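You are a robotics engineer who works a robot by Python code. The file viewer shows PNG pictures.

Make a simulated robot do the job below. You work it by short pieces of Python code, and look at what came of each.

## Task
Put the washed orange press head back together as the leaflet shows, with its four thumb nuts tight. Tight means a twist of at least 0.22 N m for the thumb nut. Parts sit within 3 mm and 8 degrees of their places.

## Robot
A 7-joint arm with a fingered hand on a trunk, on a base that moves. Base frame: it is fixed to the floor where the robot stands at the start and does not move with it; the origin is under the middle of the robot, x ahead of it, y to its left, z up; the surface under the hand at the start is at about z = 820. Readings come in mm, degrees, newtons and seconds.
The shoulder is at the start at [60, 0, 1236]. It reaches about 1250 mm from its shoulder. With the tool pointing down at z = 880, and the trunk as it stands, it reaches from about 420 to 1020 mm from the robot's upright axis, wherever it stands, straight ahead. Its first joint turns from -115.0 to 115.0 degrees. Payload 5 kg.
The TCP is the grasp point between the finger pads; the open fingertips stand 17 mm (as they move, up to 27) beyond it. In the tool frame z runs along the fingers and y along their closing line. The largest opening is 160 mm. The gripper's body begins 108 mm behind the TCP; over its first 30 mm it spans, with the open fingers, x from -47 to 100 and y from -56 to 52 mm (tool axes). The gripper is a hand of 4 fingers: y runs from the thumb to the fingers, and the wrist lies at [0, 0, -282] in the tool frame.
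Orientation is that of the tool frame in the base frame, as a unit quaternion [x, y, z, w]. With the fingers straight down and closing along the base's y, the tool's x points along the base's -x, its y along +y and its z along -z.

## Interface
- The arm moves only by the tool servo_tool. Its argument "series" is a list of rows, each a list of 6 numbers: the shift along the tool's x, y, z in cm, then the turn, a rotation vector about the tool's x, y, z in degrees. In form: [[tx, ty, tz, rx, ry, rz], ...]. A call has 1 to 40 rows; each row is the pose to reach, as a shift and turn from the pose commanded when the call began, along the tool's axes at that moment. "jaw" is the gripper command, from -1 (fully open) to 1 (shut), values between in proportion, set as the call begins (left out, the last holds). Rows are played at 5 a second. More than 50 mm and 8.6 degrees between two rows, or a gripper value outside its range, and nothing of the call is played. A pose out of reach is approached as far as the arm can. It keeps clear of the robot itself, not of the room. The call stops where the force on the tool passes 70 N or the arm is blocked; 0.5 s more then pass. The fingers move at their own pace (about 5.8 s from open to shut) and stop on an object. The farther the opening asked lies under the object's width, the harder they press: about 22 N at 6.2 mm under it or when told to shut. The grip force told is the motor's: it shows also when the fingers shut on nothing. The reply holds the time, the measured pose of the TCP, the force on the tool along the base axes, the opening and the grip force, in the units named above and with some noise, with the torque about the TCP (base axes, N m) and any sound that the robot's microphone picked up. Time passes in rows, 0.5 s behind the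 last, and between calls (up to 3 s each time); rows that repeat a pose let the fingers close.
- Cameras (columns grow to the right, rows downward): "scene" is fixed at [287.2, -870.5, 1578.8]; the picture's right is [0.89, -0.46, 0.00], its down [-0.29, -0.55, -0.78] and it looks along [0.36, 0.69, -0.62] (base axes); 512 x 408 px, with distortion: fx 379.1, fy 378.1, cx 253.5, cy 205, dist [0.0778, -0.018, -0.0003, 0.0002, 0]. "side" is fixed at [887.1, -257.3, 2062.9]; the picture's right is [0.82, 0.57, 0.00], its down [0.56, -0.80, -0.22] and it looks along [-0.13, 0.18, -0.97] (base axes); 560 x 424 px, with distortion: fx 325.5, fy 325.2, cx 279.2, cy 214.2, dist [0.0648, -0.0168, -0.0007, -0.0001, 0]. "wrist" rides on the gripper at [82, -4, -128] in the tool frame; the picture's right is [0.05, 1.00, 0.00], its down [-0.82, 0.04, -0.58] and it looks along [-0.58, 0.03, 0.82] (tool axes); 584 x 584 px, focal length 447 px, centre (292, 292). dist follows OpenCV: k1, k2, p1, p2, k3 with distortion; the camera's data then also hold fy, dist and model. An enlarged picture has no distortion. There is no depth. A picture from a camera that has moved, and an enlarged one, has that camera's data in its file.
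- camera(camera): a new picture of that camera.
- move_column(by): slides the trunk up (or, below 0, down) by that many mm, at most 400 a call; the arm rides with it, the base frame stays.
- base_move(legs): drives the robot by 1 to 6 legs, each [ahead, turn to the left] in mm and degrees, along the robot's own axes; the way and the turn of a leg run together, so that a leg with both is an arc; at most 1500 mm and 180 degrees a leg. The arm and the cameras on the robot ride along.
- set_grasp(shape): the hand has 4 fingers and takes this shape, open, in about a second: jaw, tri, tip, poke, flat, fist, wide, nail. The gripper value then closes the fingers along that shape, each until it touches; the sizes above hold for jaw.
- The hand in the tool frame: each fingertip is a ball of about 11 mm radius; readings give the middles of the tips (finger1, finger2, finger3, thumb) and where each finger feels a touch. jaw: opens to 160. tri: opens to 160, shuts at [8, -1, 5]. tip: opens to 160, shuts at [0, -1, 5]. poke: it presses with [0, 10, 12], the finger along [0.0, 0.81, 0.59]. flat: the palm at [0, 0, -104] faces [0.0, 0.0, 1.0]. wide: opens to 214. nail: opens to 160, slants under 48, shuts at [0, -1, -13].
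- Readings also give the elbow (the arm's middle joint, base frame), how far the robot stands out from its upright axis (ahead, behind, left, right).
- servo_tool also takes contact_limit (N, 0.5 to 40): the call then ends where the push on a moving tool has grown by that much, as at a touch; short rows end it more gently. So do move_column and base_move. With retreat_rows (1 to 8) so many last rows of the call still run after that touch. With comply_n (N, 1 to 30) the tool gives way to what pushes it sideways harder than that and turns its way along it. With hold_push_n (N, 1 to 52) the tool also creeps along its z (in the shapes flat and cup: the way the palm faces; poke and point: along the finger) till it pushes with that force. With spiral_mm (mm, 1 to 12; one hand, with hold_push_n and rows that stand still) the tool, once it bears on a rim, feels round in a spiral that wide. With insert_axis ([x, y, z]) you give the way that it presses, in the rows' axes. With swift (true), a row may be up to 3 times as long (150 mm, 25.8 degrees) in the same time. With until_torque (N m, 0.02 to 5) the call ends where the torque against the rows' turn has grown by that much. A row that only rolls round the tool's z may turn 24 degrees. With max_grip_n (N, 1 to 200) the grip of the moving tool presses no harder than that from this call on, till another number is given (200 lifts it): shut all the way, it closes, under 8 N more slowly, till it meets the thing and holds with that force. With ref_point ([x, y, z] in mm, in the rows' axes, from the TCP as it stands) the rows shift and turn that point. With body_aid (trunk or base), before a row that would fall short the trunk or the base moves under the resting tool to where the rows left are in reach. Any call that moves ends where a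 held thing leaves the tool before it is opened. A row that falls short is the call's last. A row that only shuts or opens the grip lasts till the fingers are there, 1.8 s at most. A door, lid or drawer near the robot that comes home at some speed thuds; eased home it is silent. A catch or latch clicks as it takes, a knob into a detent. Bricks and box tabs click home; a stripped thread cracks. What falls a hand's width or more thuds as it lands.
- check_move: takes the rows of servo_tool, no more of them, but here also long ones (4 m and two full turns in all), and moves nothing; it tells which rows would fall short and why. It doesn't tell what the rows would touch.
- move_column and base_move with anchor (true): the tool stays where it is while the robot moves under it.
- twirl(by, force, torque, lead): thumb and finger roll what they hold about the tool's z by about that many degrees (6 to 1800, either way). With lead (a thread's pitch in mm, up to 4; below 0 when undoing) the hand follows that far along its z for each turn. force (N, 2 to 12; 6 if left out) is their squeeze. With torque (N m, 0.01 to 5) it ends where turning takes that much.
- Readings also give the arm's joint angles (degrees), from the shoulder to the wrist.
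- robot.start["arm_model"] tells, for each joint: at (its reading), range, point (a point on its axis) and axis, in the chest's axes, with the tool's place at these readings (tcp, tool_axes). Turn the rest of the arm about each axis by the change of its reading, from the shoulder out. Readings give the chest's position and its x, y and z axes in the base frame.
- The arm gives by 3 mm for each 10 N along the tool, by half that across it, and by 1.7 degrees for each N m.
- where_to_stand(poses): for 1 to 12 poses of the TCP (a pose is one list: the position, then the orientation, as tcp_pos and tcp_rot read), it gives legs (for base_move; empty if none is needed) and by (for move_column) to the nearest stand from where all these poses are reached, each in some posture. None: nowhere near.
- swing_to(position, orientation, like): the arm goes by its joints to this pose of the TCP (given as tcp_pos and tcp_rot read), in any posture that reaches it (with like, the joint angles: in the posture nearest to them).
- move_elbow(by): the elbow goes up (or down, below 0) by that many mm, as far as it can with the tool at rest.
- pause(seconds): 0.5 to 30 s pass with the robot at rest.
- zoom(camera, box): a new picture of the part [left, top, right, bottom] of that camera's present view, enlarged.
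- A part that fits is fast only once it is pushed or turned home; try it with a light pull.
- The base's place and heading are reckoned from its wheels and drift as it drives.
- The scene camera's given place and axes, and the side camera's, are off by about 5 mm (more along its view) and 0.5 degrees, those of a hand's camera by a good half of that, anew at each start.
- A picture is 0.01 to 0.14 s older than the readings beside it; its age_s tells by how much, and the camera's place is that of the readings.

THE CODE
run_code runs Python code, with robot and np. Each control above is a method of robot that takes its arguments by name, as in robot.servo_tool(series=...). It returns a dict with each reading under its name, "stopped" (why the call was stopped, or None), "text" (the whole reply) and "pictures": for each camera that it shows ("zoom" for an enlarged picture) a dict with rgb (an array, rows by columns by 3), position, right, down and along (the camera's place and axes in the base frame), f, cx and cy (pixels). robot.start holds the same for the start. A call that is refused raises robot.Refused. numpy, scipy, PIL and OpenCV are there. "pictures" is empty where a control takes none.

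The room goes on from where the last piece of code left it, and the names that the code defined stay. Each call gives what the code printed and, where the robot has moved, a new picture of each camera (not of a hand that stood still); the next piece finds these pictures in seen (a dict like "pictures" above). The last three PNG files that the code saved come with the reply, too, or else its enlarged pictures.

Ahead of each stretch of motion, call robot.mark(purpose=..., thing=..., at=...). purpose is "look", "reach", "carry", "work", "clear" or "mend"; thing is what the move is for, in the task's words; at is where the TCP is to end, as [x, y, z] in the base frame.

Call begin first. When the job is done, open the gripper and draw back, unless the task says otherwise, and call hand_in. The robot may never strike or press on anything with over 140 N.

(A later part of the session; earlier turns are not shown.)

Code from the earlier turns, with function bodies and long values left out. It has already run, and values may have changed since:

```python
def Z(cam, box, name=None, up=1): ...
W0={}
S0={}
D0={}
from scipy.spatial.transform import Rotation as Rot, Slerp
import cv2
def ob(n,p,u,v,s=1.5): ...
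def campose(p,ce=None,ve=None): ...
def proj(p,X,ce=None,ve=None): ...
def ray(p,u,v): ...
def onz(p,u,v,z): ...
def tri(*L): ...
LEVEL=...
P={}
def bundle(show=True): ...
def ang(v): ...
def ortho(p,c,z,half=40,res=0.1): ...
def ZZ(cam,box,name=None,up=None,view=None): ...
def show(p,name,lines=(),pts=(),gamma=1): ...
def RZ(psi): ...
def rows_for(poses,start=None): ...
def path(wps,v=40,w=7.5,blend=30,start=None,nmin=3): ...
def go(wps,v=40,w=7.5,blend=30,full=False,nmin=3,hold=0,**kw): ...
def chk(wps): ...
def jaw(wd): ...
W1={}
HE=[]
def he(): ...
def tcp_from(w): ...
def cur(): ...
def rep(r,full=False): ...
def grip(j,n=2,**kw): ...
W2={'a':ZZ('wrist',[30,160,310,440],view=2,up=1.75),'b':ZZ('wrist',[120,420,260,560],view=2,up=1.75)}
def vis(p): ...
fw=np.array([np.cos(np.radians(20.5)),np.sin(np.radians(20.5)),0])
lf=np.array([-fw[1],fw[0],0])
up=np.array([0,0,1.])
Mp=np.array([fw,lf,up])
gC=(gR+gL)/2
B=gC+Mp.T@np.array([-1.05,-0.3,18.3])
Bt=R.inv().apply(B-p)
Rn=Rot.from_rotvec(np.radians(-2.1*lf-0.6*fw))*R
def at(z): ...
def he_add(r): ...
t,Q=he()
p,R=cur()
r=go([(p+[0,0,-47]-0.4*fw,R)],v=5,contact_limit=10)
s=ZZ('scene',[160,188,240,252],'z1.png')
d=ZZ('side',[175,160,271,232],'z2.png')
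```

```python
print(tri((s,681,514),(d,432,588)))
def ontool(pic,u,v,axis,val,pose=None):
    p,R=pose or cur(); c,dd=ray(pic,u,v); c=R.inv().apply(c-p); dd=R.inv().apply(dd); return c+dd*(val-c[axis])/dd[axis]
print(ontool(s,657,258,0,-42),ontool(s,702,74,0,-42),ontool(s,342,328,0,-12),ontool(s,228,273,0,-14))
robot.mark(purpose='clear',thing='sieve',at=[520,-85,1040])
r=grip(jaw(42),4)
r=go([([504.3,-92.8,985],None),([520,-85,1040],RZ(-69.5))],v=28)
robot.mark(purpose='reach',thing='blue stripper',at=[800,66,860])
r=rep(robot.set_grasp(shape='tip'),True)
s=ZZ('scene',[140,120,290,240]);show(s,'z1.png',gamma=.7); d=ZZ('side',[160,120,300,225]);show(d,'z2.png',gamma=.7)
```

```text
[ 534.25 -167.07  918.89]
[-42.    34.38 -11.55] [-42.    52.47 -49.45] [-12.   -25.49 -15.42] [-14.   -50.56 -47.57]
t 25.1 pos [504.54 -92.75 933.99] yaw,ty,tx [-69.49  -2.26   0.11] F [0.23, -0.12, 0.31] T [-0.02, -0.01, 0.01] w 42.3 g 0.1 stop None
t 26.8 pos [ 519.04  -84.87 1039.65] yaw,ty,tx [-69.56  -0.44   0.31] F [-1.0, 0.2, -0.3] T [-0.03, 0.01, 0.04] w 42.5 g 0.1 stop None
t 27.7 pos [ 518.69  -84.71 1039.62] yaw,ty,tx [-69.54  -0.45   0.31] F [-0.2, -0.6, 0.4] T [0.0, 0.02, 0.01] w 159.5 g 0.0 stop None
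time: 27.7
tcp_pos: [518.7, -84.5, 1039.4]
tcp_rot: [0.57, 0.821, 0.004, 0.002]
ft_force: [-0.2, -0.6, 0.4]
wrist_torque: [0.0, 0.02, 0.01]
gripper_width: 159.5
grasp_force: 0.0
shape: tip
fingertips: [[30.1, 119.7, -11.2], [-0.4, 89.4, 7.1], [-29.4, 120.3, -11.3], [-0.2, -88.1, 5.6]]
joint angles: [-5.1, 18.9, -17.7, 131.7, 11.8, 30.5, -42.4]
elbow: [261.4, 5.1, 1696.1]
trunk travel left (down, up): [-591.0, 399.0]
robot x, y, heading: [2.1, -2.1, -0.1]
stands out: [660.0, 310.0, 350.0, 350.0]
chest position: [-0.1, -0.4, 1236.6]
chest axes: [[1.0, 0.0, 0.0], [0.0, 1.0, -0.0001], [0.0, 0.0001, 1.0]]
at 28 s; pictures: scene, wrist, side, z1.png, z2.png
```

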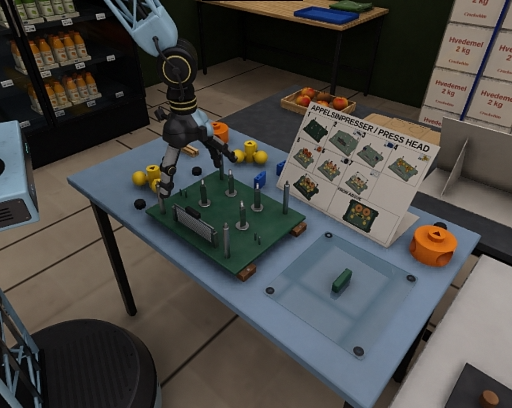

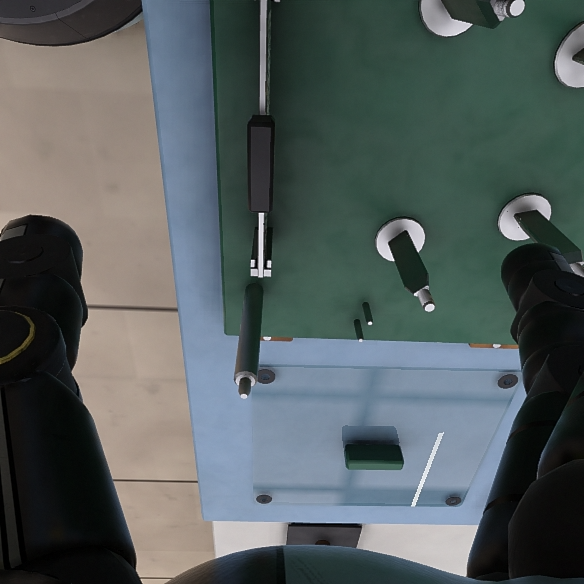

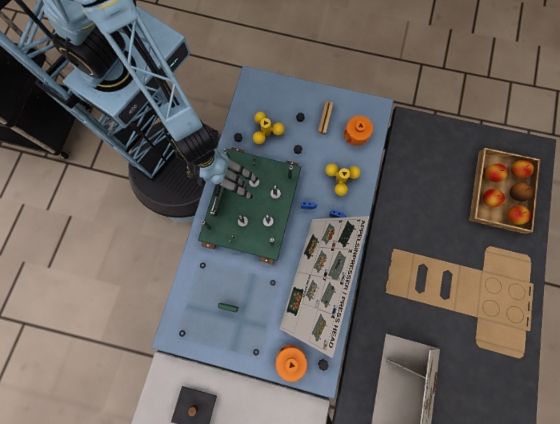

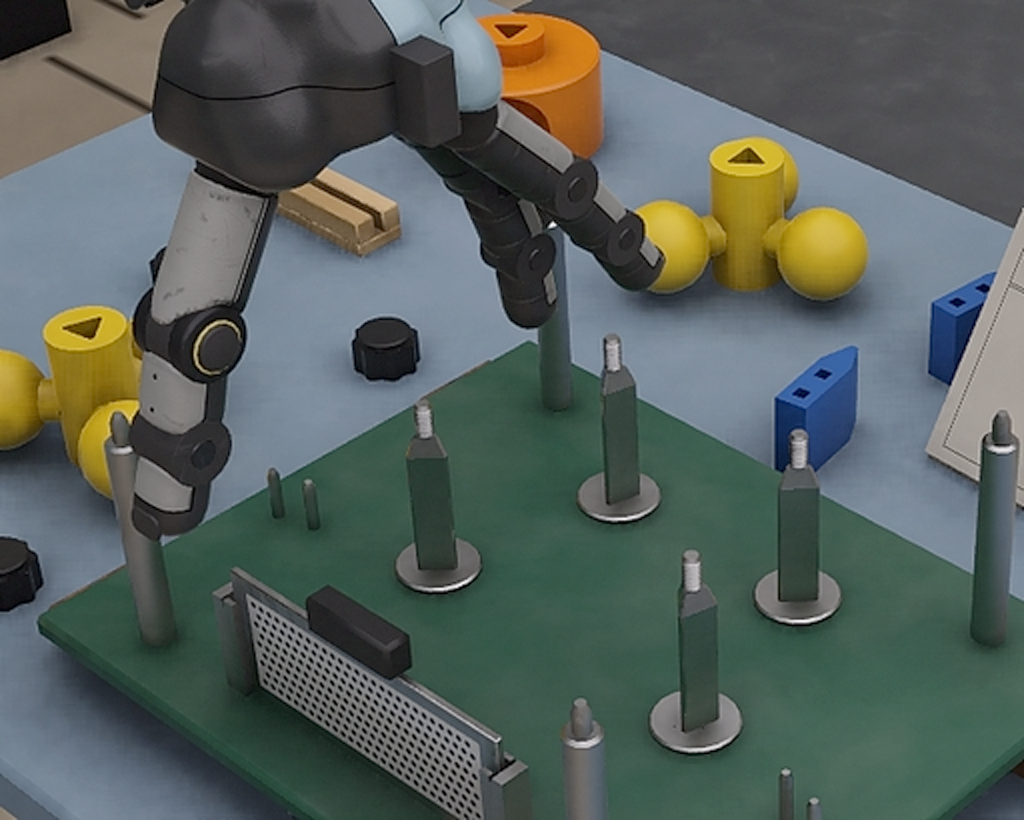

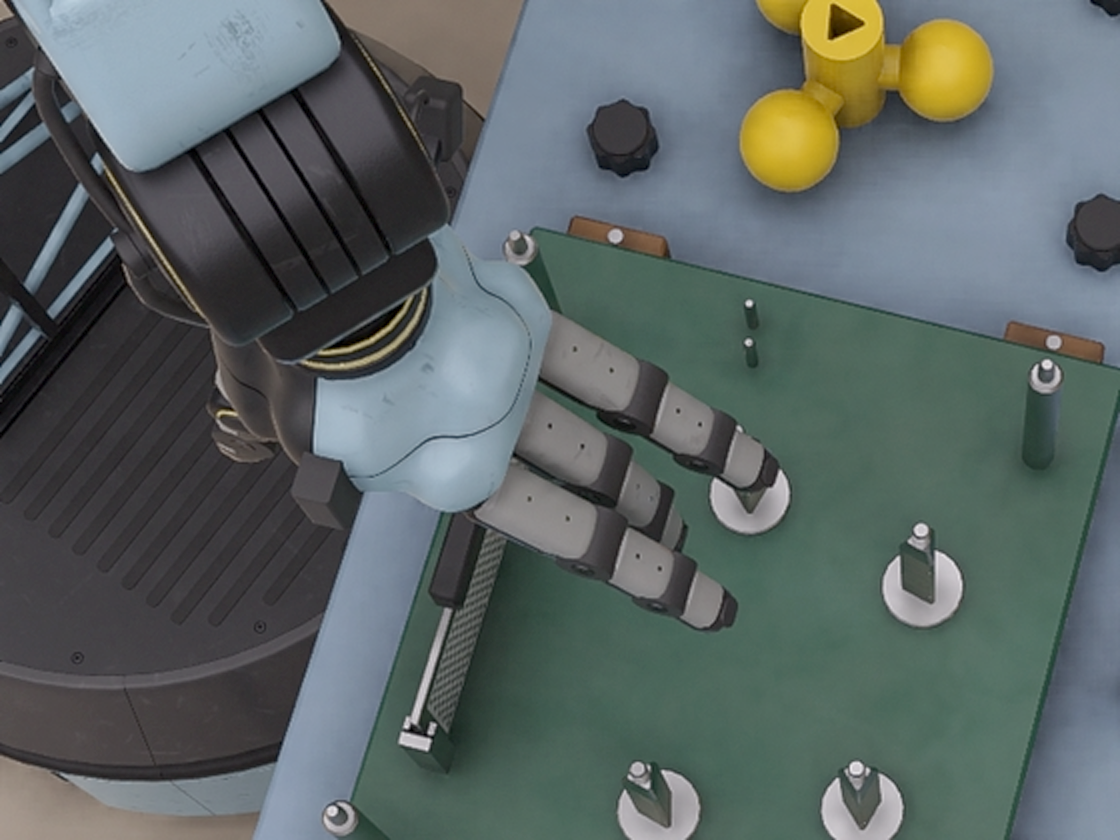

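```python
hand_s,hand_d,hand_pose=s,d,cur()
W4={'a':ZZ('wrist',[330,200,480,350],view=4,up=1.75),'b':ZZ('wrist',[225,290,525,584],view=4,up=1.75),'c':ZZ('wrist',[324,0,584,260],view=4,up=1.75)}
for i,k in enumerate('abc'): show(W4[k],f'z{i+1}.png',gamma=.8); vis(W4[k])
print(ontool(s,577,188,0,-42),ontool(s,627,238,0,-42),ontool(s,535,260,0,-12),ontool(s,218,348,0,-14),ontool(s,203,455,0,-12),ontool(s,235,185,0,0),ontool(s,490,135,0,-30))
print(cur()[1].inv().apply(tri((s,452,46),(d,338,466))-cur()[0]))
```

```text
{'pRi': [278.6, 845.4], 'pRo': [214.8, 964.1], 'sFR': [689.1, 734.5]}
{'cBL': [967.7, 333.0], 'cBR': [781.2, 741.2], 'cFL': [138.9, 317.7], 'cFR': [135.3, 735.4], 'pRi': [496.9, 136.6], 'pRo': [465.0, 195.9], 'postFR': [66.5, 385.6], 'sFR': [702.1, 81.1], 'scBR': [931.1, 209.2], 'scFR': [144.8, 184.8], 't1': [112.3, 215.1]}
{'sFL': [766.1, 23.4]}
[-42.    80.83 -63.01] [-42.   105.35 -30.49] [-12.    84.52 -18.06] [-14.   -65.77 -53.22] [-12.   -77.79 -13.37] [   0.    -39.   -100.26] [-30.    51.2  -92.96]
[ -55.35   10.1  -154.36]
at 28 s; pictures: z1.png, z2.png, z3.png
```

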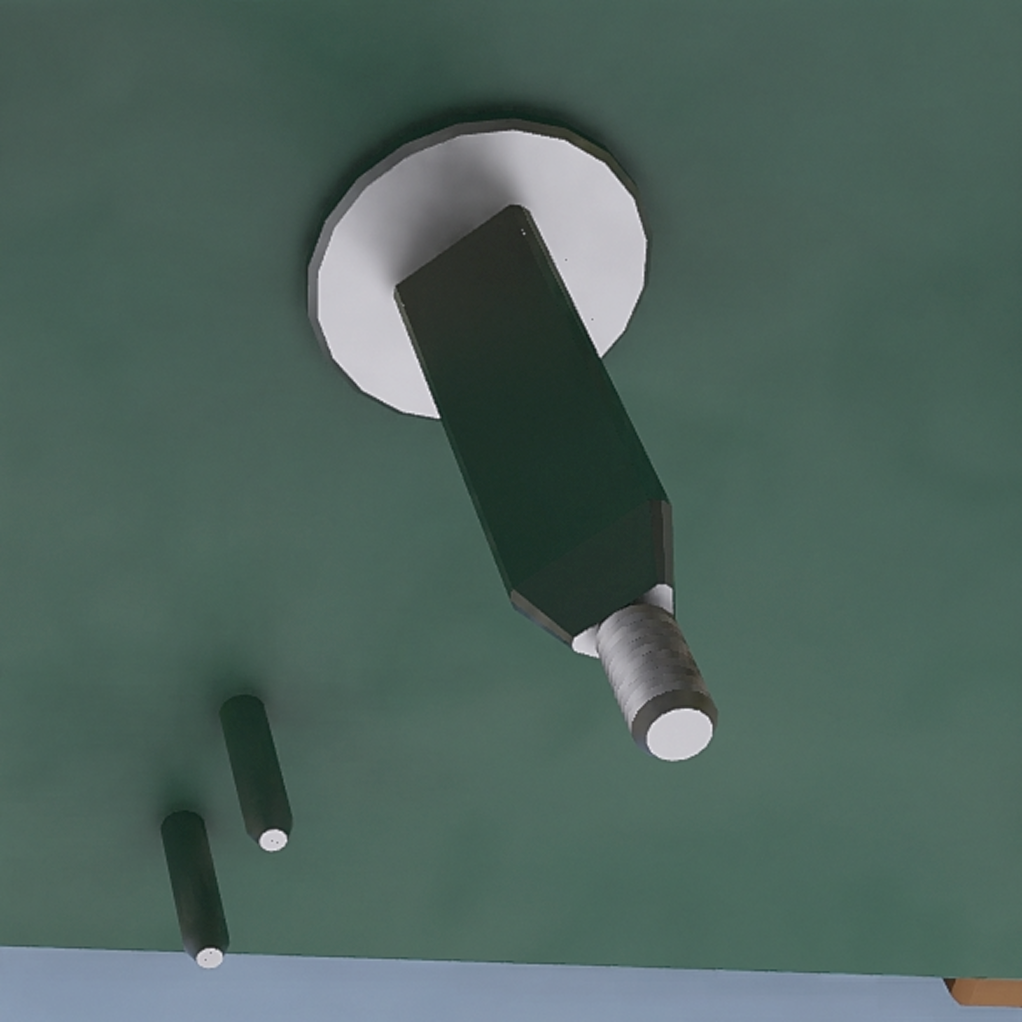

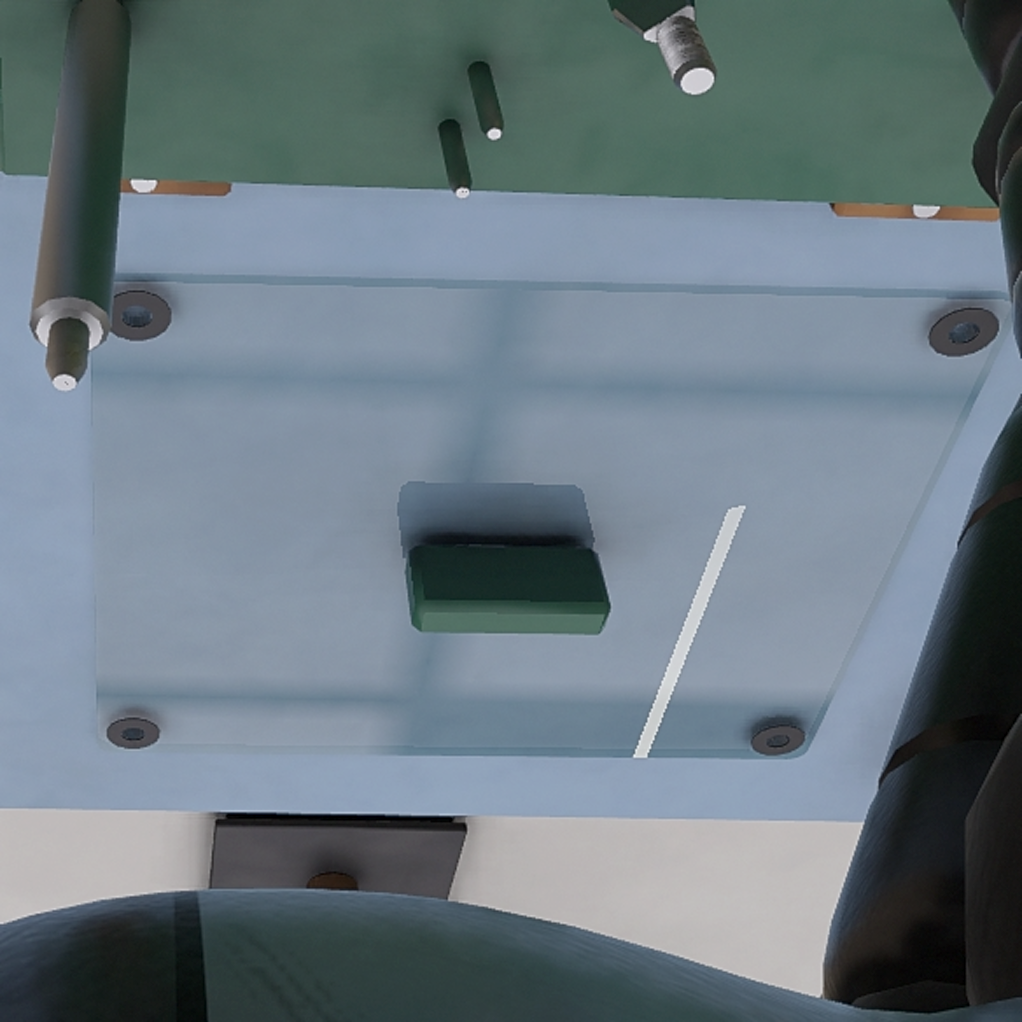

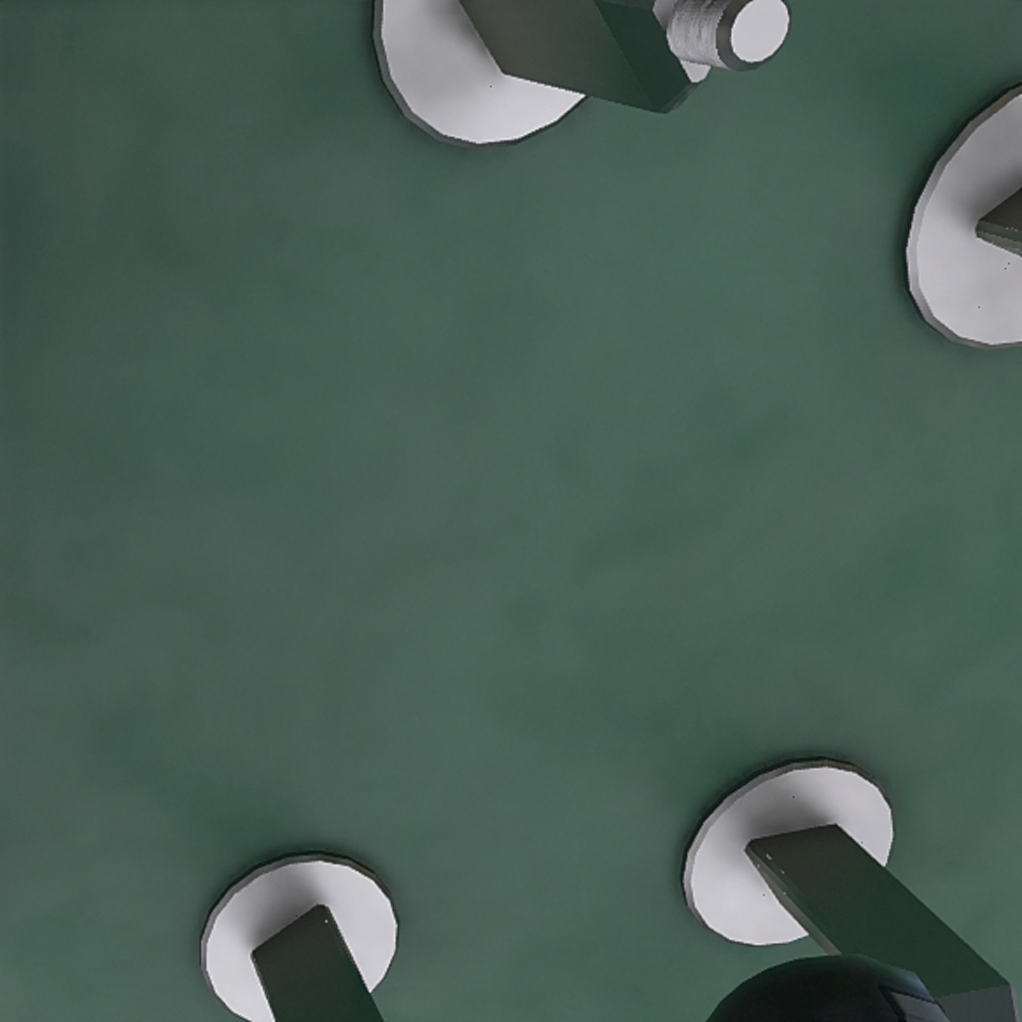

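```python
for t in [('sFR',W4['a'],679.5,734,2),('pRi',W4['a'],273,840,2),('pRo',W4['a'],209,958,2),('postFR',W4['b'],64,382),('cFL',W4['b'],138,315),('cBL',W4['b'],963,332),('cFR',W4['b'],133,732),('cBR',W4['b'],778,739),('sFL',W4['c'],760,28,2)]: ob(*t)
bundle()
def seg(a,b,ra,rb=None,st=5):
    a=np.array(a,float);b=np.array(b,float);n=max(2,int(np.linalg.norm(b-a)/st)+1);t=np.linspace(0,1,n)[:,None]
    return np.c_[a+(b-a)*t,ra+((rb or ra)-ra)*t]
def boxs(lo,hi,r=10,st=12):
    g=[np.linspace(l+r,h-r,max(2,int((h-l-2*r)/st)+1)) for l,h in zip(lo,hi)]
    X=np.stack(np.meshgrid(*g),-1).reshape(-1,3);return np.c_[X,np.full(len(X),r)]
def hand(wd,shape='tip'):
    a=(wd-8)/152;L=lambda p,q:np.array(p)*(1-a)+np.array(q)*a;S=[]
    for x in (30,0,-30):
        act=x==0 or shape=='jaw' or (shape=='tri' and x==30)
        m,d_,t=(L([x,52,-49],[x,72,-55]),L([x,34,-12],[x,85,-18]),[x,wd/2+10,6]) if act else ([x,81,-63],[x,105,-30],[x,120,-11])
        S+=[seg([x,42,-104],m,14),seg(m,d_,14,13),seg(d_,t,13,11)]
    m,d_,t=L([0,-51,-48],[0,-68,-53]),L([0,-27,-15],[0,-79,-13]),[0,-wd/2-12,4.5]
    S+=[seg([0,-37,-104],m,17),seg(m,d_,17,14),seg(d_,t,14,11)]
    S+=[boxs([-50,-57,-185],[50,54,-100]),boxs([45,-24,-155],[102,16,-108],8),boxs([-60,-12,-157],[-40,12,-120],6),seg([0,0,-185],[0,0,-240],42),[[0,0,-282,68]]]
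    return np.vstack(S)
def cyl(c,r,z0,z1):
    def f(X):
        a=np.hypot(X[:,0]-c[0],X[:,1]-c[1])-r;b=np.maximum(z0-X[:,2],X[:,2]-z1)
        return np.minimum(np.maximum(a,b),0)+np.hypot(np.maximum(a,0),np.maximum(b,0))
    return f
def obox(c,axes,h):
    def f(X):
        q=np.abs((X-c)@np.array(axes).T)-h;return np.linalg.norm(np.maximum(q,0),axis=1)+np.minimum(q.max(1),0)
    return f
def dirv(a): return np.array([np.cos(np.radians(a)),np.sin(np.radians(a)),0])
def zbox(c,a,h): return obox(np.array(c,float),[dirv(a),dirv(a+90),up],np.array(h))
def uni(*fs): return lambda X:np.min([f(X) for f in fs],0)
def sph(c,r): return lambda X:np.linalg.norm(X-c,axis=1)-r
def rotor(c,z0,a): return uni(cyl(c,18,z0,z0+72),*[sph(np.array([c[0],c[1],z0+32])+46*dirv(a+120*k),23) for k in range(3)])
def drum(c,z0): return uni(cyl(c,50,z0,z0+60),cyl(c,20,z0,z0+72))
LB=tri((S0['rot2'],734,678),(D0['rot2'],323,749));RB=tri((S0['cover'],776,134),(D0['drum2'],403,55));LT=tri((S0['leaf'],217,58),(D0['leaf'],763,58));RT=tri((S0['leaf'],866,294),(D0['leaf'],576,777))
un=lambda v:v/np.linalg.norm(v)
e1=un(LB-RB);e2=un(LT-LB);e3=np.cross(e1,e2)
ENV={'leaf':obox((LB+RB+LT+RT)/4+1.5*e3,[e1,e2,e3],np.array([210,150,2])),'table':lambda X:X[:,2]-819.5}
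pc=np.mean([P[n] for n in LEVEL[0]],0)
ENV['plate']=zbox([pc[0],pc[1],838],20.5,[146,186,17]);ENV['sieve']=uni(zbox([gC[0],gC[1],887],20.5,[7,88,32]),zbox([gC[0],gC[1],928],20.5,[7,25,9]))
for n in LEVEL[0]: ENV[n]=cyl(P[n],8,855,974)
for n in LEVEL[1]: ENV[n]=uni(cyl(P[n],10,855,930),cyl(P[n],4,855,946))
for n in LEVEL[3]: ENV[n]=cyl(P[n],17,819,840)
# ball directions
for n,L in (('rot1',[((S0['rot1'],236,343),(D0['rot1'],449,266)),((S0['rot1'],533,262),(D0['rot1'],657,393)),((S0['rot1'],468,435),(D0['rot1'],430,495))]),('rot2',[((S0['rot2'],274,316),(D0['rot2'],547,173)),((S0['rot2'],552,328),(D0['rot2'],657,400)),((W0['rot'],736,652),(D0['rot2'],805,204))])):
    B=[tri(*l)-P[n] for l in L];print(n,[(round(ang(b)%120,1),round(np.hypot(*b[:2]),1),round(b[2],1)) for b in B])
    ENV[n]=rotor(P[n],819.5,ang(B[0]))
ENV['drum1']=drum(P['drum1'],819.5);ENV['drum2']=drum(P['drum2'],819.5)
def clear(p,R,wd,shape='tip',skip=(),k=3,extra=None):
    H=hand(wd,shape)
    if extra is not None: H=np.vstack([H,extra])
    X=R.apply(H[:,:3])+p;o=[]
    for n,f in ENV.items():
        if n in skip: continue
        dd=f(X)-H[:,3];i=dd.argmin();o.append((round(float(dd[i]),1),n,H[i,:3].round().tolist()))
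    return sorted(o)[:k]
b2a=ang(P['b2i']-P['b2o']);b1a=ang(P['b1i']-P['b1o']);print(b1a,b2a,ang(P['pLi']-P['pLo']),ang(P['pRi']-P['pRo']))
for al in (10,18):
  for roll in (8,12,16,20):
    for pitch in (0,10,20):
        R=RZ(b2a)*Rot.from_euler('XY',[roll,pitch],degrees=True);g=P['b2o']+al*dirv(b2a)-[0,0,13]
        print(al,roll,pitch,R.apply([0,0,-1]),clear(g-R.apply([0,-1,5]),R,34,k=1,skip=('table',)))
```

```text
{'scene': array([-3.77,  1.03, -5.18,  0.38,  0.1 ,  0.06]), 'side': array([-1.22,  2.51,  2.87,  0.05,  0.23,  0.3 ]), 'wrist': array([ 0.23, -0.61, -1.98, -0.09,  0.12,  0.22])}
cost 20.775360452746625
b1i [804.45  67.59 863.7 ] [0.64 0.7  2.37]
b1o [786.97  57.8  863.66] [0.63 0.7  2.37]
b2i [917.12  99.25 863.66] [0.71 0.72 2.38]
b2o [897.73  94.19 863.65] [0.69 0.71 2.38]
cBL [ 856.31 -250.89  823.35] [0.91 0.82 2.41]
cBR [ 944.19 -478.64  823.33] [1.16 1.   2.42]
cFL [ 604.37 -347.74  823.32] [0.76 0.86 2.41]
cFR [ 692.01 -576.12  823.3 ] [0.95 1.06 2.41]
drum1 [794.96 435.56 891.49] [0.65 0.68 2.36]
drum2 [1060.51 -432.66  891.44] [1.2  0.94 2.36]
n1 [565.43 364.21 839.6 ] [0.53 0.56 2.36]
n2 [636.92 241.07 839.6 ] [0.54 0.61 2.36]
n3 [407.4  144.59 839.58] [0.6  0.78 2.36]
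n4 [1159.3  -377.8   839.61] [1.29 0.98 2.36]
pLi [540.04  76.08 881.32] [0.56 0.69 2.36]
pLo [528.62  92.69 881.35] [0.56 0.69 2.36]
pRi [ 641.88 -199.09  881.33] [0.63 0.65 2.36]
pRo [ 643.88 -219.09  881.32] [0.64 0.67 2.36]
postBL [681.45 116.4  974.29] [0.61 0.75 2.34]
postBR [ 775.26 -137.22  974.29] [0.74 0.75 2.34]
postFL [451.97  31.52 974.29] [0.54 0.7  2.34]
postFR [ 546.11 -221.98  974.25] [0.57 0.68 2.33]
rot1 [483.22 234.75 891.51] [0.47 0.57 2.35]
rot2 [848.06 235.   891.45] [0.63 0.65 2.36]
sBL [673.99  29.19 946.2 ] [0.62 0.72 2.35]
sBR [712.95 -75.79 946.26] [0.67 0.71 2.35]
sFL [579.47  19.59 946.25] [0.52 0.57 2.35]
sFR [ 635.   -130.51  946.28] [0.59 0.61 2.34]
scBL [653.13 172.99 844.6 ] [0.53 0.63 2.36]
scBR [ 790.6  -198.94  844.59] [0.82 0.81 2.37]
scFR [ 579.15 -277.41  844.59] [0.67 0.81 2.36]
svL [624.55 494.87 891.22] [0.6  0.65 2.37]
svR [679.73 345.73 891.21] [0.53 0.58 2.36]
t1 [ 535.37 -167.84  986.7 ] [0.56 0.65 2.33]
rot1 [(np.float64(30.8), np.float64(51.0), np.float64(-43.1)), (np.float64(31.7), np.float64(50.5), np.float64(-43.2)), (np.float64(30.8), np.float64(49.7), np.float64(-43.0))]
rot2 [(np.float64(57.5), np.float64(49.7), np.float64(-43.1)), (np.float64(58.0), np.float64(50.0), np.float64(-43.3)), (np.float64(56.9), np.float64(50.4), np.float64(-42.8))]
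29.246132607628137 14.61790678199292 -55.49805889127963 95.69361218832678
10 8 0 [-0.04  0.13  0.99] [(-11.9, 'rot2', [30.0, 112.0, -20.0])]
10 8 10 [0.13 0.18 0.98] [(-12.5, 'rot2', [30.0, 112.0, -20.0])]
10 8 20 [0.3  0.21 0.93] [(-12.3, 'rot2', [30.0, 116.0, -16.0])]
10 12 0 [-0.05  0.2   0.98] [(-14.4, 'rot2', [30.0, 109.0, -25.0])]
10 12 10 [0.12 0.24 0.96] [(-16.3, 'rot2', [30.0, 109.0, -25.0])]
10 12 20 [0.28 0.28 0.92] [(-16.7, 'rot2', [30.0, 112.0, -20.0])]
10 16 0 [-0.07  0.27  0.96] [(-16.4, 'rot2', [30.0, 105.0, -30.0])]
10 16 10 [0.1  0.31 0.95] [(-19.6, 'rot2', [30.0, 105.0, -30.0])]
10 16 20 [0.27 0.34 0.9 ] [(-20.8, 'rot2', [30.0, 109.0, -25.0])]
10 20 0 [-0.09  0.33  0.94] [(-17.3, 'rot2', [30.0, 102.0, -34.0])]
10 20 10 [0.08 0.37 0.93] [(-22.1, 'rot2', [30.0, 102.0, -34.0])]
10 20 20 [0.25 0.4  0.88] [(-24.3, 'rot2', [30.0, 105.0, -30.0])]
18 8 0 [-0.04  0.13  0.99] [(-17.3, 'rot2', [30.0, 112.0, -20.0])]
18 8 10 [0.13 0.18 0.98] [(-15.9, 'rot2', [30.0, 112.0, -20.0])]
18 8 20 [0.3  0.21 0.93] [(-14.1, 'rot2', [30.0, 116.0, -16.0])]
18 12 0 [-0.05  0.2   0.98] [(-20.5, 'rot2', [30.0, 109.0, -25.0])]
18 12 10 [0.12 0.24 0.96] [(-19.9, 'rot2', [30.0, 109.0, -25.0])]
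18 12 20 [0.28 0.28 0.92] [(-18.2, 'rot2', [30.0, 112.0, -20.0])]
18 16 0 [-0.07  0.27  0.96] [(-23.2, 'rot2', [30.0, 105.0, -30.0])]
18 16 10 [0.1  0.31 0.95] [(-23.6, 'rot2', [30.0, 105.0, -30.0])]
18 16 20 [0.27 0.34 0.9 ] [(-21.6, 'rot2', [30.0, 109.0, -25.0])]
18 20 0 [-0.09  0.33  0.94] [(-24.6, 'rot2', [30.0, 102.0, -34.0])]
18 20 10 [0.08 0.37 0.93] [(-26.5, 'rot2', [30.0, 102.0, -34.0])]
18 20 20 [0.25 0.4  0.88] [(-24.3, 'rot2', [30.0, 105.0, -30.0])]
at 28 s; pictures: none, as the robot has not moved
```

```python
def rotor(c,z0,a): return uni(cyl(c,18,z0,z0+72),*[sph(np.array([c[0],c[1],z0+29])+50*dirv(a+120*k),23.5) for k in range(3)])
ENV['rot1']=rotor(P['rot1'],819.5,31.1);ENV['rot2']=rotor(P['rot2'],819.5,57.5)
aL=ang(P['pLi']-P['pLo']);aR=ang(P['pRi']-P['pRo'])
G=np.array([0,-0.5,5.])
R=RZ(b1a);g=P['b1o']+11*dirv(b1a)-[0,0,14];print(clear(g-R.apply(G),R,44,k=4))
R=RZ(aL);g=np.r_[P['pLo'][:2],885]+11*dirv(aL);print(clear(g-R.apply(G),R,36,k=4))
R=RZ(aR);g=np.r_[P['pRo'][:2],885]+12*dirv(aR);print(clear(g-R.apply(G),R,36,'jaw',k=4))
for roll in (10,13,16,19):
    for pitch in (0,8,16,24):
        R=RZ(b2a)*Rot.from_euler('XY',[roll,pitch],degrees=True);g=P['b2o']+12*dirv(b2a)-[0,0,13]
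        print(roll,pitch,clear(g-R.apply(G),R,36,'jaw',k=3))
```

```text
[(9.9, 'plate', [30.0, 120.0, -11.0]), (18.2, 'table', [0.0, 32.0, 6.0]), (23.3, 'postBL', [30.0, 99.0, -38.0]), (29.8, 'leaf', [0.0, -34.0, 4.0])]
[(13.2, 'postBL', [-30.0, 120.0, -11.0]), (18.0, 'plate', [0.0, 28.0, 6.0]), (19.4, 'postFL', [0.0, -54.0, -49.0]), (47.8, 'sieve', [0.0, -54.0, -49.0])]
[(18.0, 'plate', [30.0, 28.0, 6.0]), (19.7, 'postFR', [0.0, 56.0, -50.0]), (32.2, 'sieve', [-30.0, 54.0, -45.0]), (34.0, 'sFR', [-30.0, 28.0, 6.0])]
10 0 [(-4.7, 'leaf', [0.0, -48.0, -69.0]), (14.2, 'table', [30.0, 28.0, 6.0]), (17.9, 'rot2', [0.0, 49.0, -29.0])]
10 8 [(2.6, 'leaf', [0.0, -45.0, -79.0]), (10.1, 'table', [-30.0, 28.0, 6.0]), (18.9, 'rot2', [30.0, 49.0, -29.0])]
10 16 [(6.1, 'leaf', [13.0, -47.0, -110.0]), (6.1, 'table', [-30.0, 28.0, 6.0]), (19.2, 'rot2', [30.0, 47.0, -24.0])]
10 24 [(2.3, 'table', [-30.0, 28.0, 6.0]), (6.6, 'leaf', [40.0, -47.0, -110.0]), (19.7, 'rot2', [30.0, 47.0, -24.0])]
13 0 [(-2.4, 'leaf', [0.0, -49.0, -64.0]), (12.8, 'table', [30.0, 28.0, 6.0]), (15.3, 'rot2', [0.0, 50.0, -34.0])]
13 8 [(4.4, 'leaf', [0.0, -48.0, -69.0]), (8.7, 'table', [-30.0, 28.0, 6.0]), (16.2, 'rot2', [30.0, 49.0, -29.0])]
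13 16 [(4.7, 'table', [-30.0, 28.0, 6.0]), (12.0, 'leaf', [13.0, -47.0, -110.0]), (16.4, 'rot2', [30.0, 49.0, -29.0])]
13 24 [(1.0, 'table', [-30.0, 28.0, 6.0]), (12.9, 'leaf', [27.0, -47.0, -110.0]), (16.9, 'rot2', [30.0, 47.0, -24.0])]
16 0 [(-0.5, 'leaf', [0.0, -51.0, -59.0]), (11.3, 'table', [30.0, 28.0, 6.0]), (12.6, 'rot2', [0.0, 50.0, -34.0])]
16 8 [(5.8, 'leaf', [0.0, -51.0, -59.0]), (7.3, 'table', [-30.0, 28.0, 6.0]), (13.2, 'rot2', [30.0, 50.0, -34.0])]
16 16 [(3.4, 'table', [-30.0, 28.0, 6.0]), (13.3, 'leaf', [0.0, -51.0, -59.0]), (13.4, 'rot2', [30.0, 50.0, -34.0])]
16 24 [(-0.3, 'table', [-30.0, 28.0, 6.0]), (13.9, 'rot2', [30.0, 49.0, -29.0]), (19.0, 'leaf', [27.0, -47.0, -110.0])]
19 0 [(1.1, 'leaf', [0.0, -54.0, -49.0]), (9.6, 'rot2', [0.0, 52.0, -40.0]), (9.9, 'table', [30.0, 28.0, 6.0])]
19 8 [(6.0, 'table', [-30.0, 28.0, 6.0]), (6.9, 'leaf', [0.0, -53.0, -54.0]), (10.1, 'rot2', [30.0, 52.0, -40.0])]
19 16 [(2.1, 'table', [-30.0, 28.0, 6.0]), (10.2, 'rot2', [30.0, 50.0, -34.0]), (13.5, 'leaf', [0.0, -54.0, -49.0])]
19 24 [(-1.5, 'table', [-30.0, 28.0, 6.0]), (10.7, 'rot2', [30.0, 50.0, -34.0]), (20.4, 'leaf', [0.0, -54.0, -49.0])]
at 28 s; pictures: none, as the robot has not moved
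```

```python
def pclear(wps,wd,shape='tip',skip=(),extra=None,**kw):
    o={}
    for p,R in path(wps,**kw):
        for c,n,h in clear(p,R,wd,shape,skip,3,extra):
            if n not in o or c<o[n][0]: o[n]=(c,h,p.round().tolist())
    o=sorted(o.items(),key=lambda a:a[1][0])[:3];print('clear',o);return o[0][1][0]
R=RZ(b1a);g=P['b1o']+11*dirv(b1a)-[0,0,12];pg=g-R.apply(G)
wp=[(pg+[-25,-10,185],R),(pg+[0,0,55],R)]
if pclear(wp,46,v=25)>10:
    robot.mark(purpose='reach',thing='blue stripper',at=pg.tolist())
    r=go(wp,v=25,jaw=jaw(44),hold=1)
w=ZZ('wrist',[150,60,430,340],view=5,up=1.75);show(w,'z1.png',gamma=.7);vis(w)
```

```text
clear [('postBL', (16.8, [30.0, 105.0, -30.0], [790.0, 61.0, 945.0])), ('leaf', (57.8, [0.0, -35.0, 4.0], [796.0, 64.0, 912.0])), ('plate', (59.0, [30.0, 120.0, -11.0], [796.0, 64.0, 912.0]))]
t 32.7 pos [794.94  62.59 909.47] yaw,ty,tx [29.01  0.3   0.  ] F [-0.6, -0.7, 0.1] T [0.03, 0.02, -0.02] w 43.4 g 0.1 stop None
{'b1i': [506.5, 641.3], 'b1o': [513.9, 484.3]}
at 33 s; pictures: scene, wrist, side, z1.png
```

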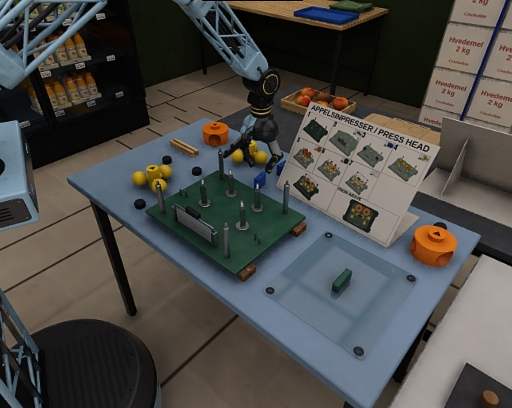

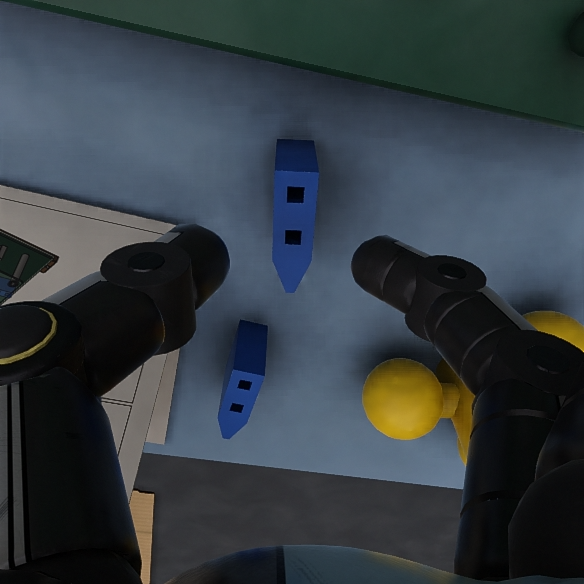

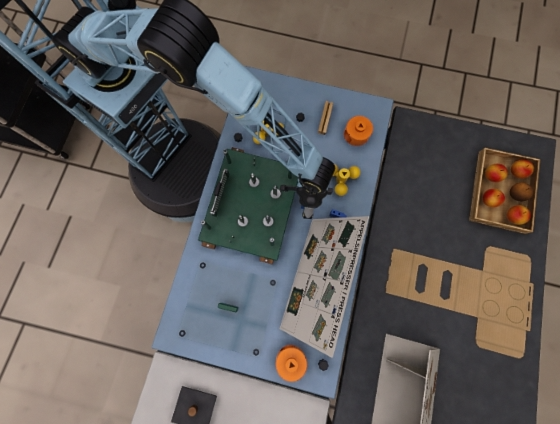

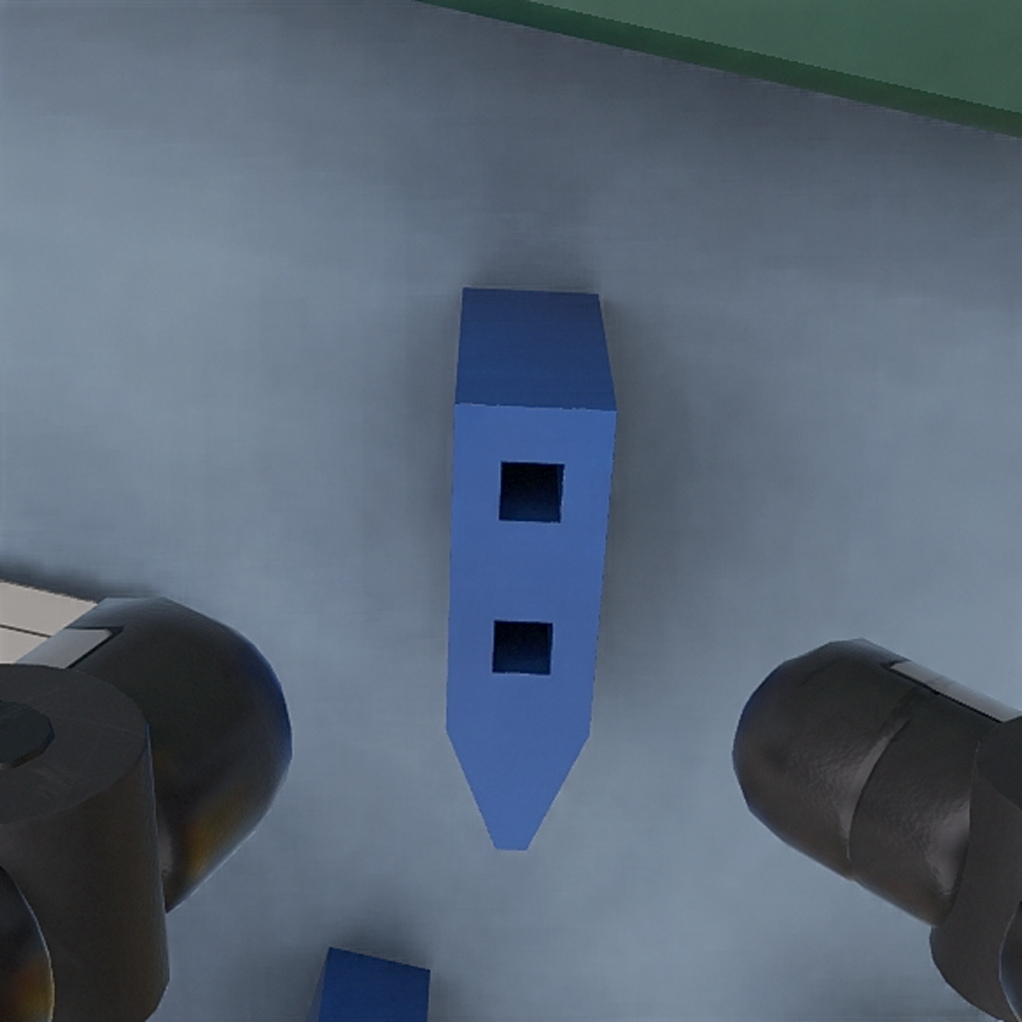

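```python
W5={'a':w,'b':ZZ('wrist',[170,305,320,455],view=5,up=1.75)};show(W5['b'],'z1.png',gamma=.7);vis(W5['b'])
def blob(p,u,v,rad,dark=True,ch=2):
    # centroid of the dark/bright blob nearest to (u,v) (display px)
    im=cv2.resize(p['rgb'][...,ch].astype(np.float32),None,fx=p['up'],fy=p['up'],interpolation=cv2.INTER_LINEAR)
    x0,y0=max(int(u-rad),0),max(int(v-rad),0);c=im[y0:int(v+rad),x0:int(u+rad)]
    lo,hi=np.percentile(c,[2,98]);m=(c<lo+.62*(hi-lo)) if dark else (c>lo+.7*(hi-lo))
    n,lab,st,cen=cv2.connectedComponentsWithStats(m.astype(np.uint8))
    k=min([i for i in range(1,n) if st[i,4]>30],key=lambda i:np.hypot(*(cen[i]+[x0,y0]-[u,v])))
    return tuple(cen[k]+[x0+.5,y0+.5])
for n,p,uv,rad in (('b1o',w,(531,492),50),('b1i',w,(522,648),50),('b2o',W5['b'],proj(W5['b'],P['b2o']),62),('b2i',W5['b'],proj(W5['b'],P['b2i']),62)):
    q=blob(p,*uv,rad);print(n,q);ob(n,p,*q,2)
bundle(['b1o','b1i','b2o','b2i','pLo','pLi'])
```

```text
{'b2i': [434.0, 694.1], 'b2o': [489.0, 537.9]}
b1o (np.float64(531.1108254397835), np.float64(492.05480378890394))
b1i (np.float64(522.4314137819476), np.float64(647.3405046910385))
b2o (np.float64(507.5267243073295), np.float64(545.7890548241305))
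b2i (np.float64(453.2166152490084), np.float64(701.6344204495373))
{'scene': array([-4.52,  0.66, -4.32,  0.4 ,  0.09,  0.04]), 'side': array([-1.87,  0.98,  3.43,  0.03,  0.26,  0.27]), 'wrist': array([-0.36, -1.04, -2.58, -0.08,  0.19,  0.21])}
cost 23.729092724623197
b1i [803.72  68.65 864.09] [0.38 0.39 2.4 ]
b1o [786.29  58.91 864.05] [0.37 0.39 2.4 ]
b2i [916.37 100.2  864.06] [0.44 0.4  2.4 ]
b2o [897.05  95.07 864.03] [0.42 0.39 2.4 ]
pLi [539.49  76.74 881.72] [0.44 0.56 2.4 ]
pLo [528.07  93.33 881.74] [0.44 0.56 2.4 ]
at 33 s; pictures: z1.png
```

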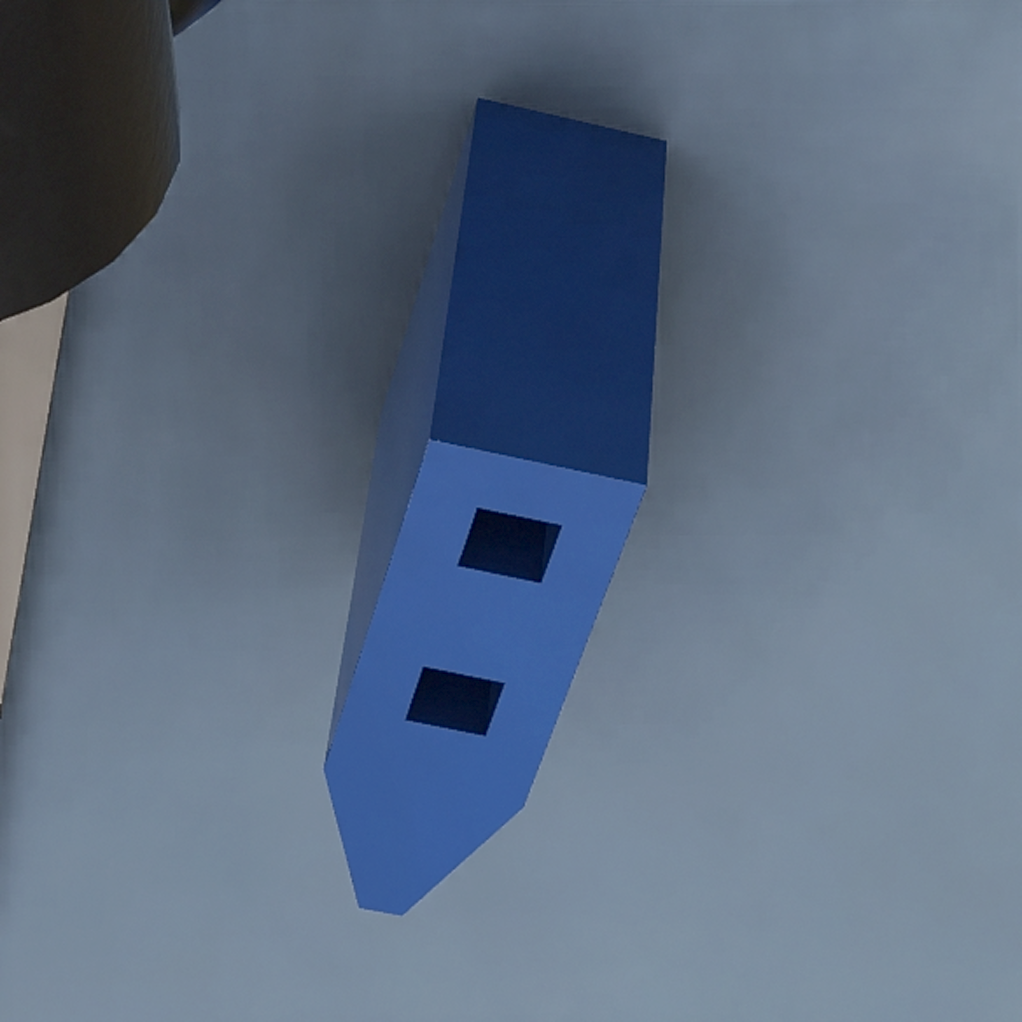

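```python
b1a=ang(P['b1i']-P['b1o']);Rb=Rot.from_euler('z',b1a,degrees=True);o=(P['b1o']+P['b1i'])/2
for uv in ((455,403),(617,410),(447,729),(590,735),(495,848),(528,850),(501,462),(564,464),(560,522),(499,520)): print(Rb.inv().apply(onz(w,*uv,o[2])-o))
R=RZ(b1a);g=P['b1o']+11*dirv(b1a)-[0,0,12];pg=g-R.apply(G)
r=go([(pg,R)],v=14)
r=grip(1,3,max_grip_n=14)
aL=ang(P['pLi']-P['pLo']);RL=RZ(aL);pl=np.r_[P['pLo'][:2],855.5+32]+11*dirv(aL)-RL.apply(G)
if 10<r['gripper_width']<20:
    robot.mark(purpose='carry',thing='blue stripper',at=pl.tolist())
    ex=boxs([-40,-9,-7],[22,9,38],6)
    wp=[(pg+[0,0,130],R),(pg+[-40,5,185],RZ(b1a-10)),(pl+[0,0,140],RL),(pl+[0,0,38],RL)]
    if pclear(wp,18,extra=ex,v=30)>8: r=go(wp,v=30,hold=1)
s=ZZ('scene',[145,155,225,219]);show(s,'z1.png',gamma=.7); d=ZZ('side',[210,125,306,197]);show(d,'z2.png',gamma=.7);w=ZZ('wrist',[170,120,430,380],view=6,up=1.75);show(w,'z3.png',gamma=.7);vis(w)
```

```text
[-19.97  -8.83   0.  ]
[-20.     9.07   0.  ]
[21.82 -8.74  0.  ]
[21.9   9.16  0.  ]
[39.71 -2.03  0.  ]
[39.85  2.31  0.  ]
[-13.4   -3.48   0.  ]
[-13.48   3.62   0.  ]
[-6.47  3.61  0.  ]
[-6.4  -3.42  0.  ]
t 34.6 pos [795.48  64.21 855.31] yaw,ty,tx [29.44 -0.02 -0.24] F [0.7, -0.9, -0.6] T [0.0, 0.01, 0.02] w 43.4 g 0.1 stop None
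t 37.3 pos [795.4   64.35 855.57] yaw,ty,tx [29.44 -0.04 -0.24] F [-0.04, 0.04, -0.05] T [-0.04, -0.02, -0.02] w 0.3 g 3.3 stop None
{'b1i': [473.7, 744.0], 'b1o': [487.0, 546.2]}
at 37 s; pictures: scene, wrist, side, z1.png, z2.png, z3.png
```

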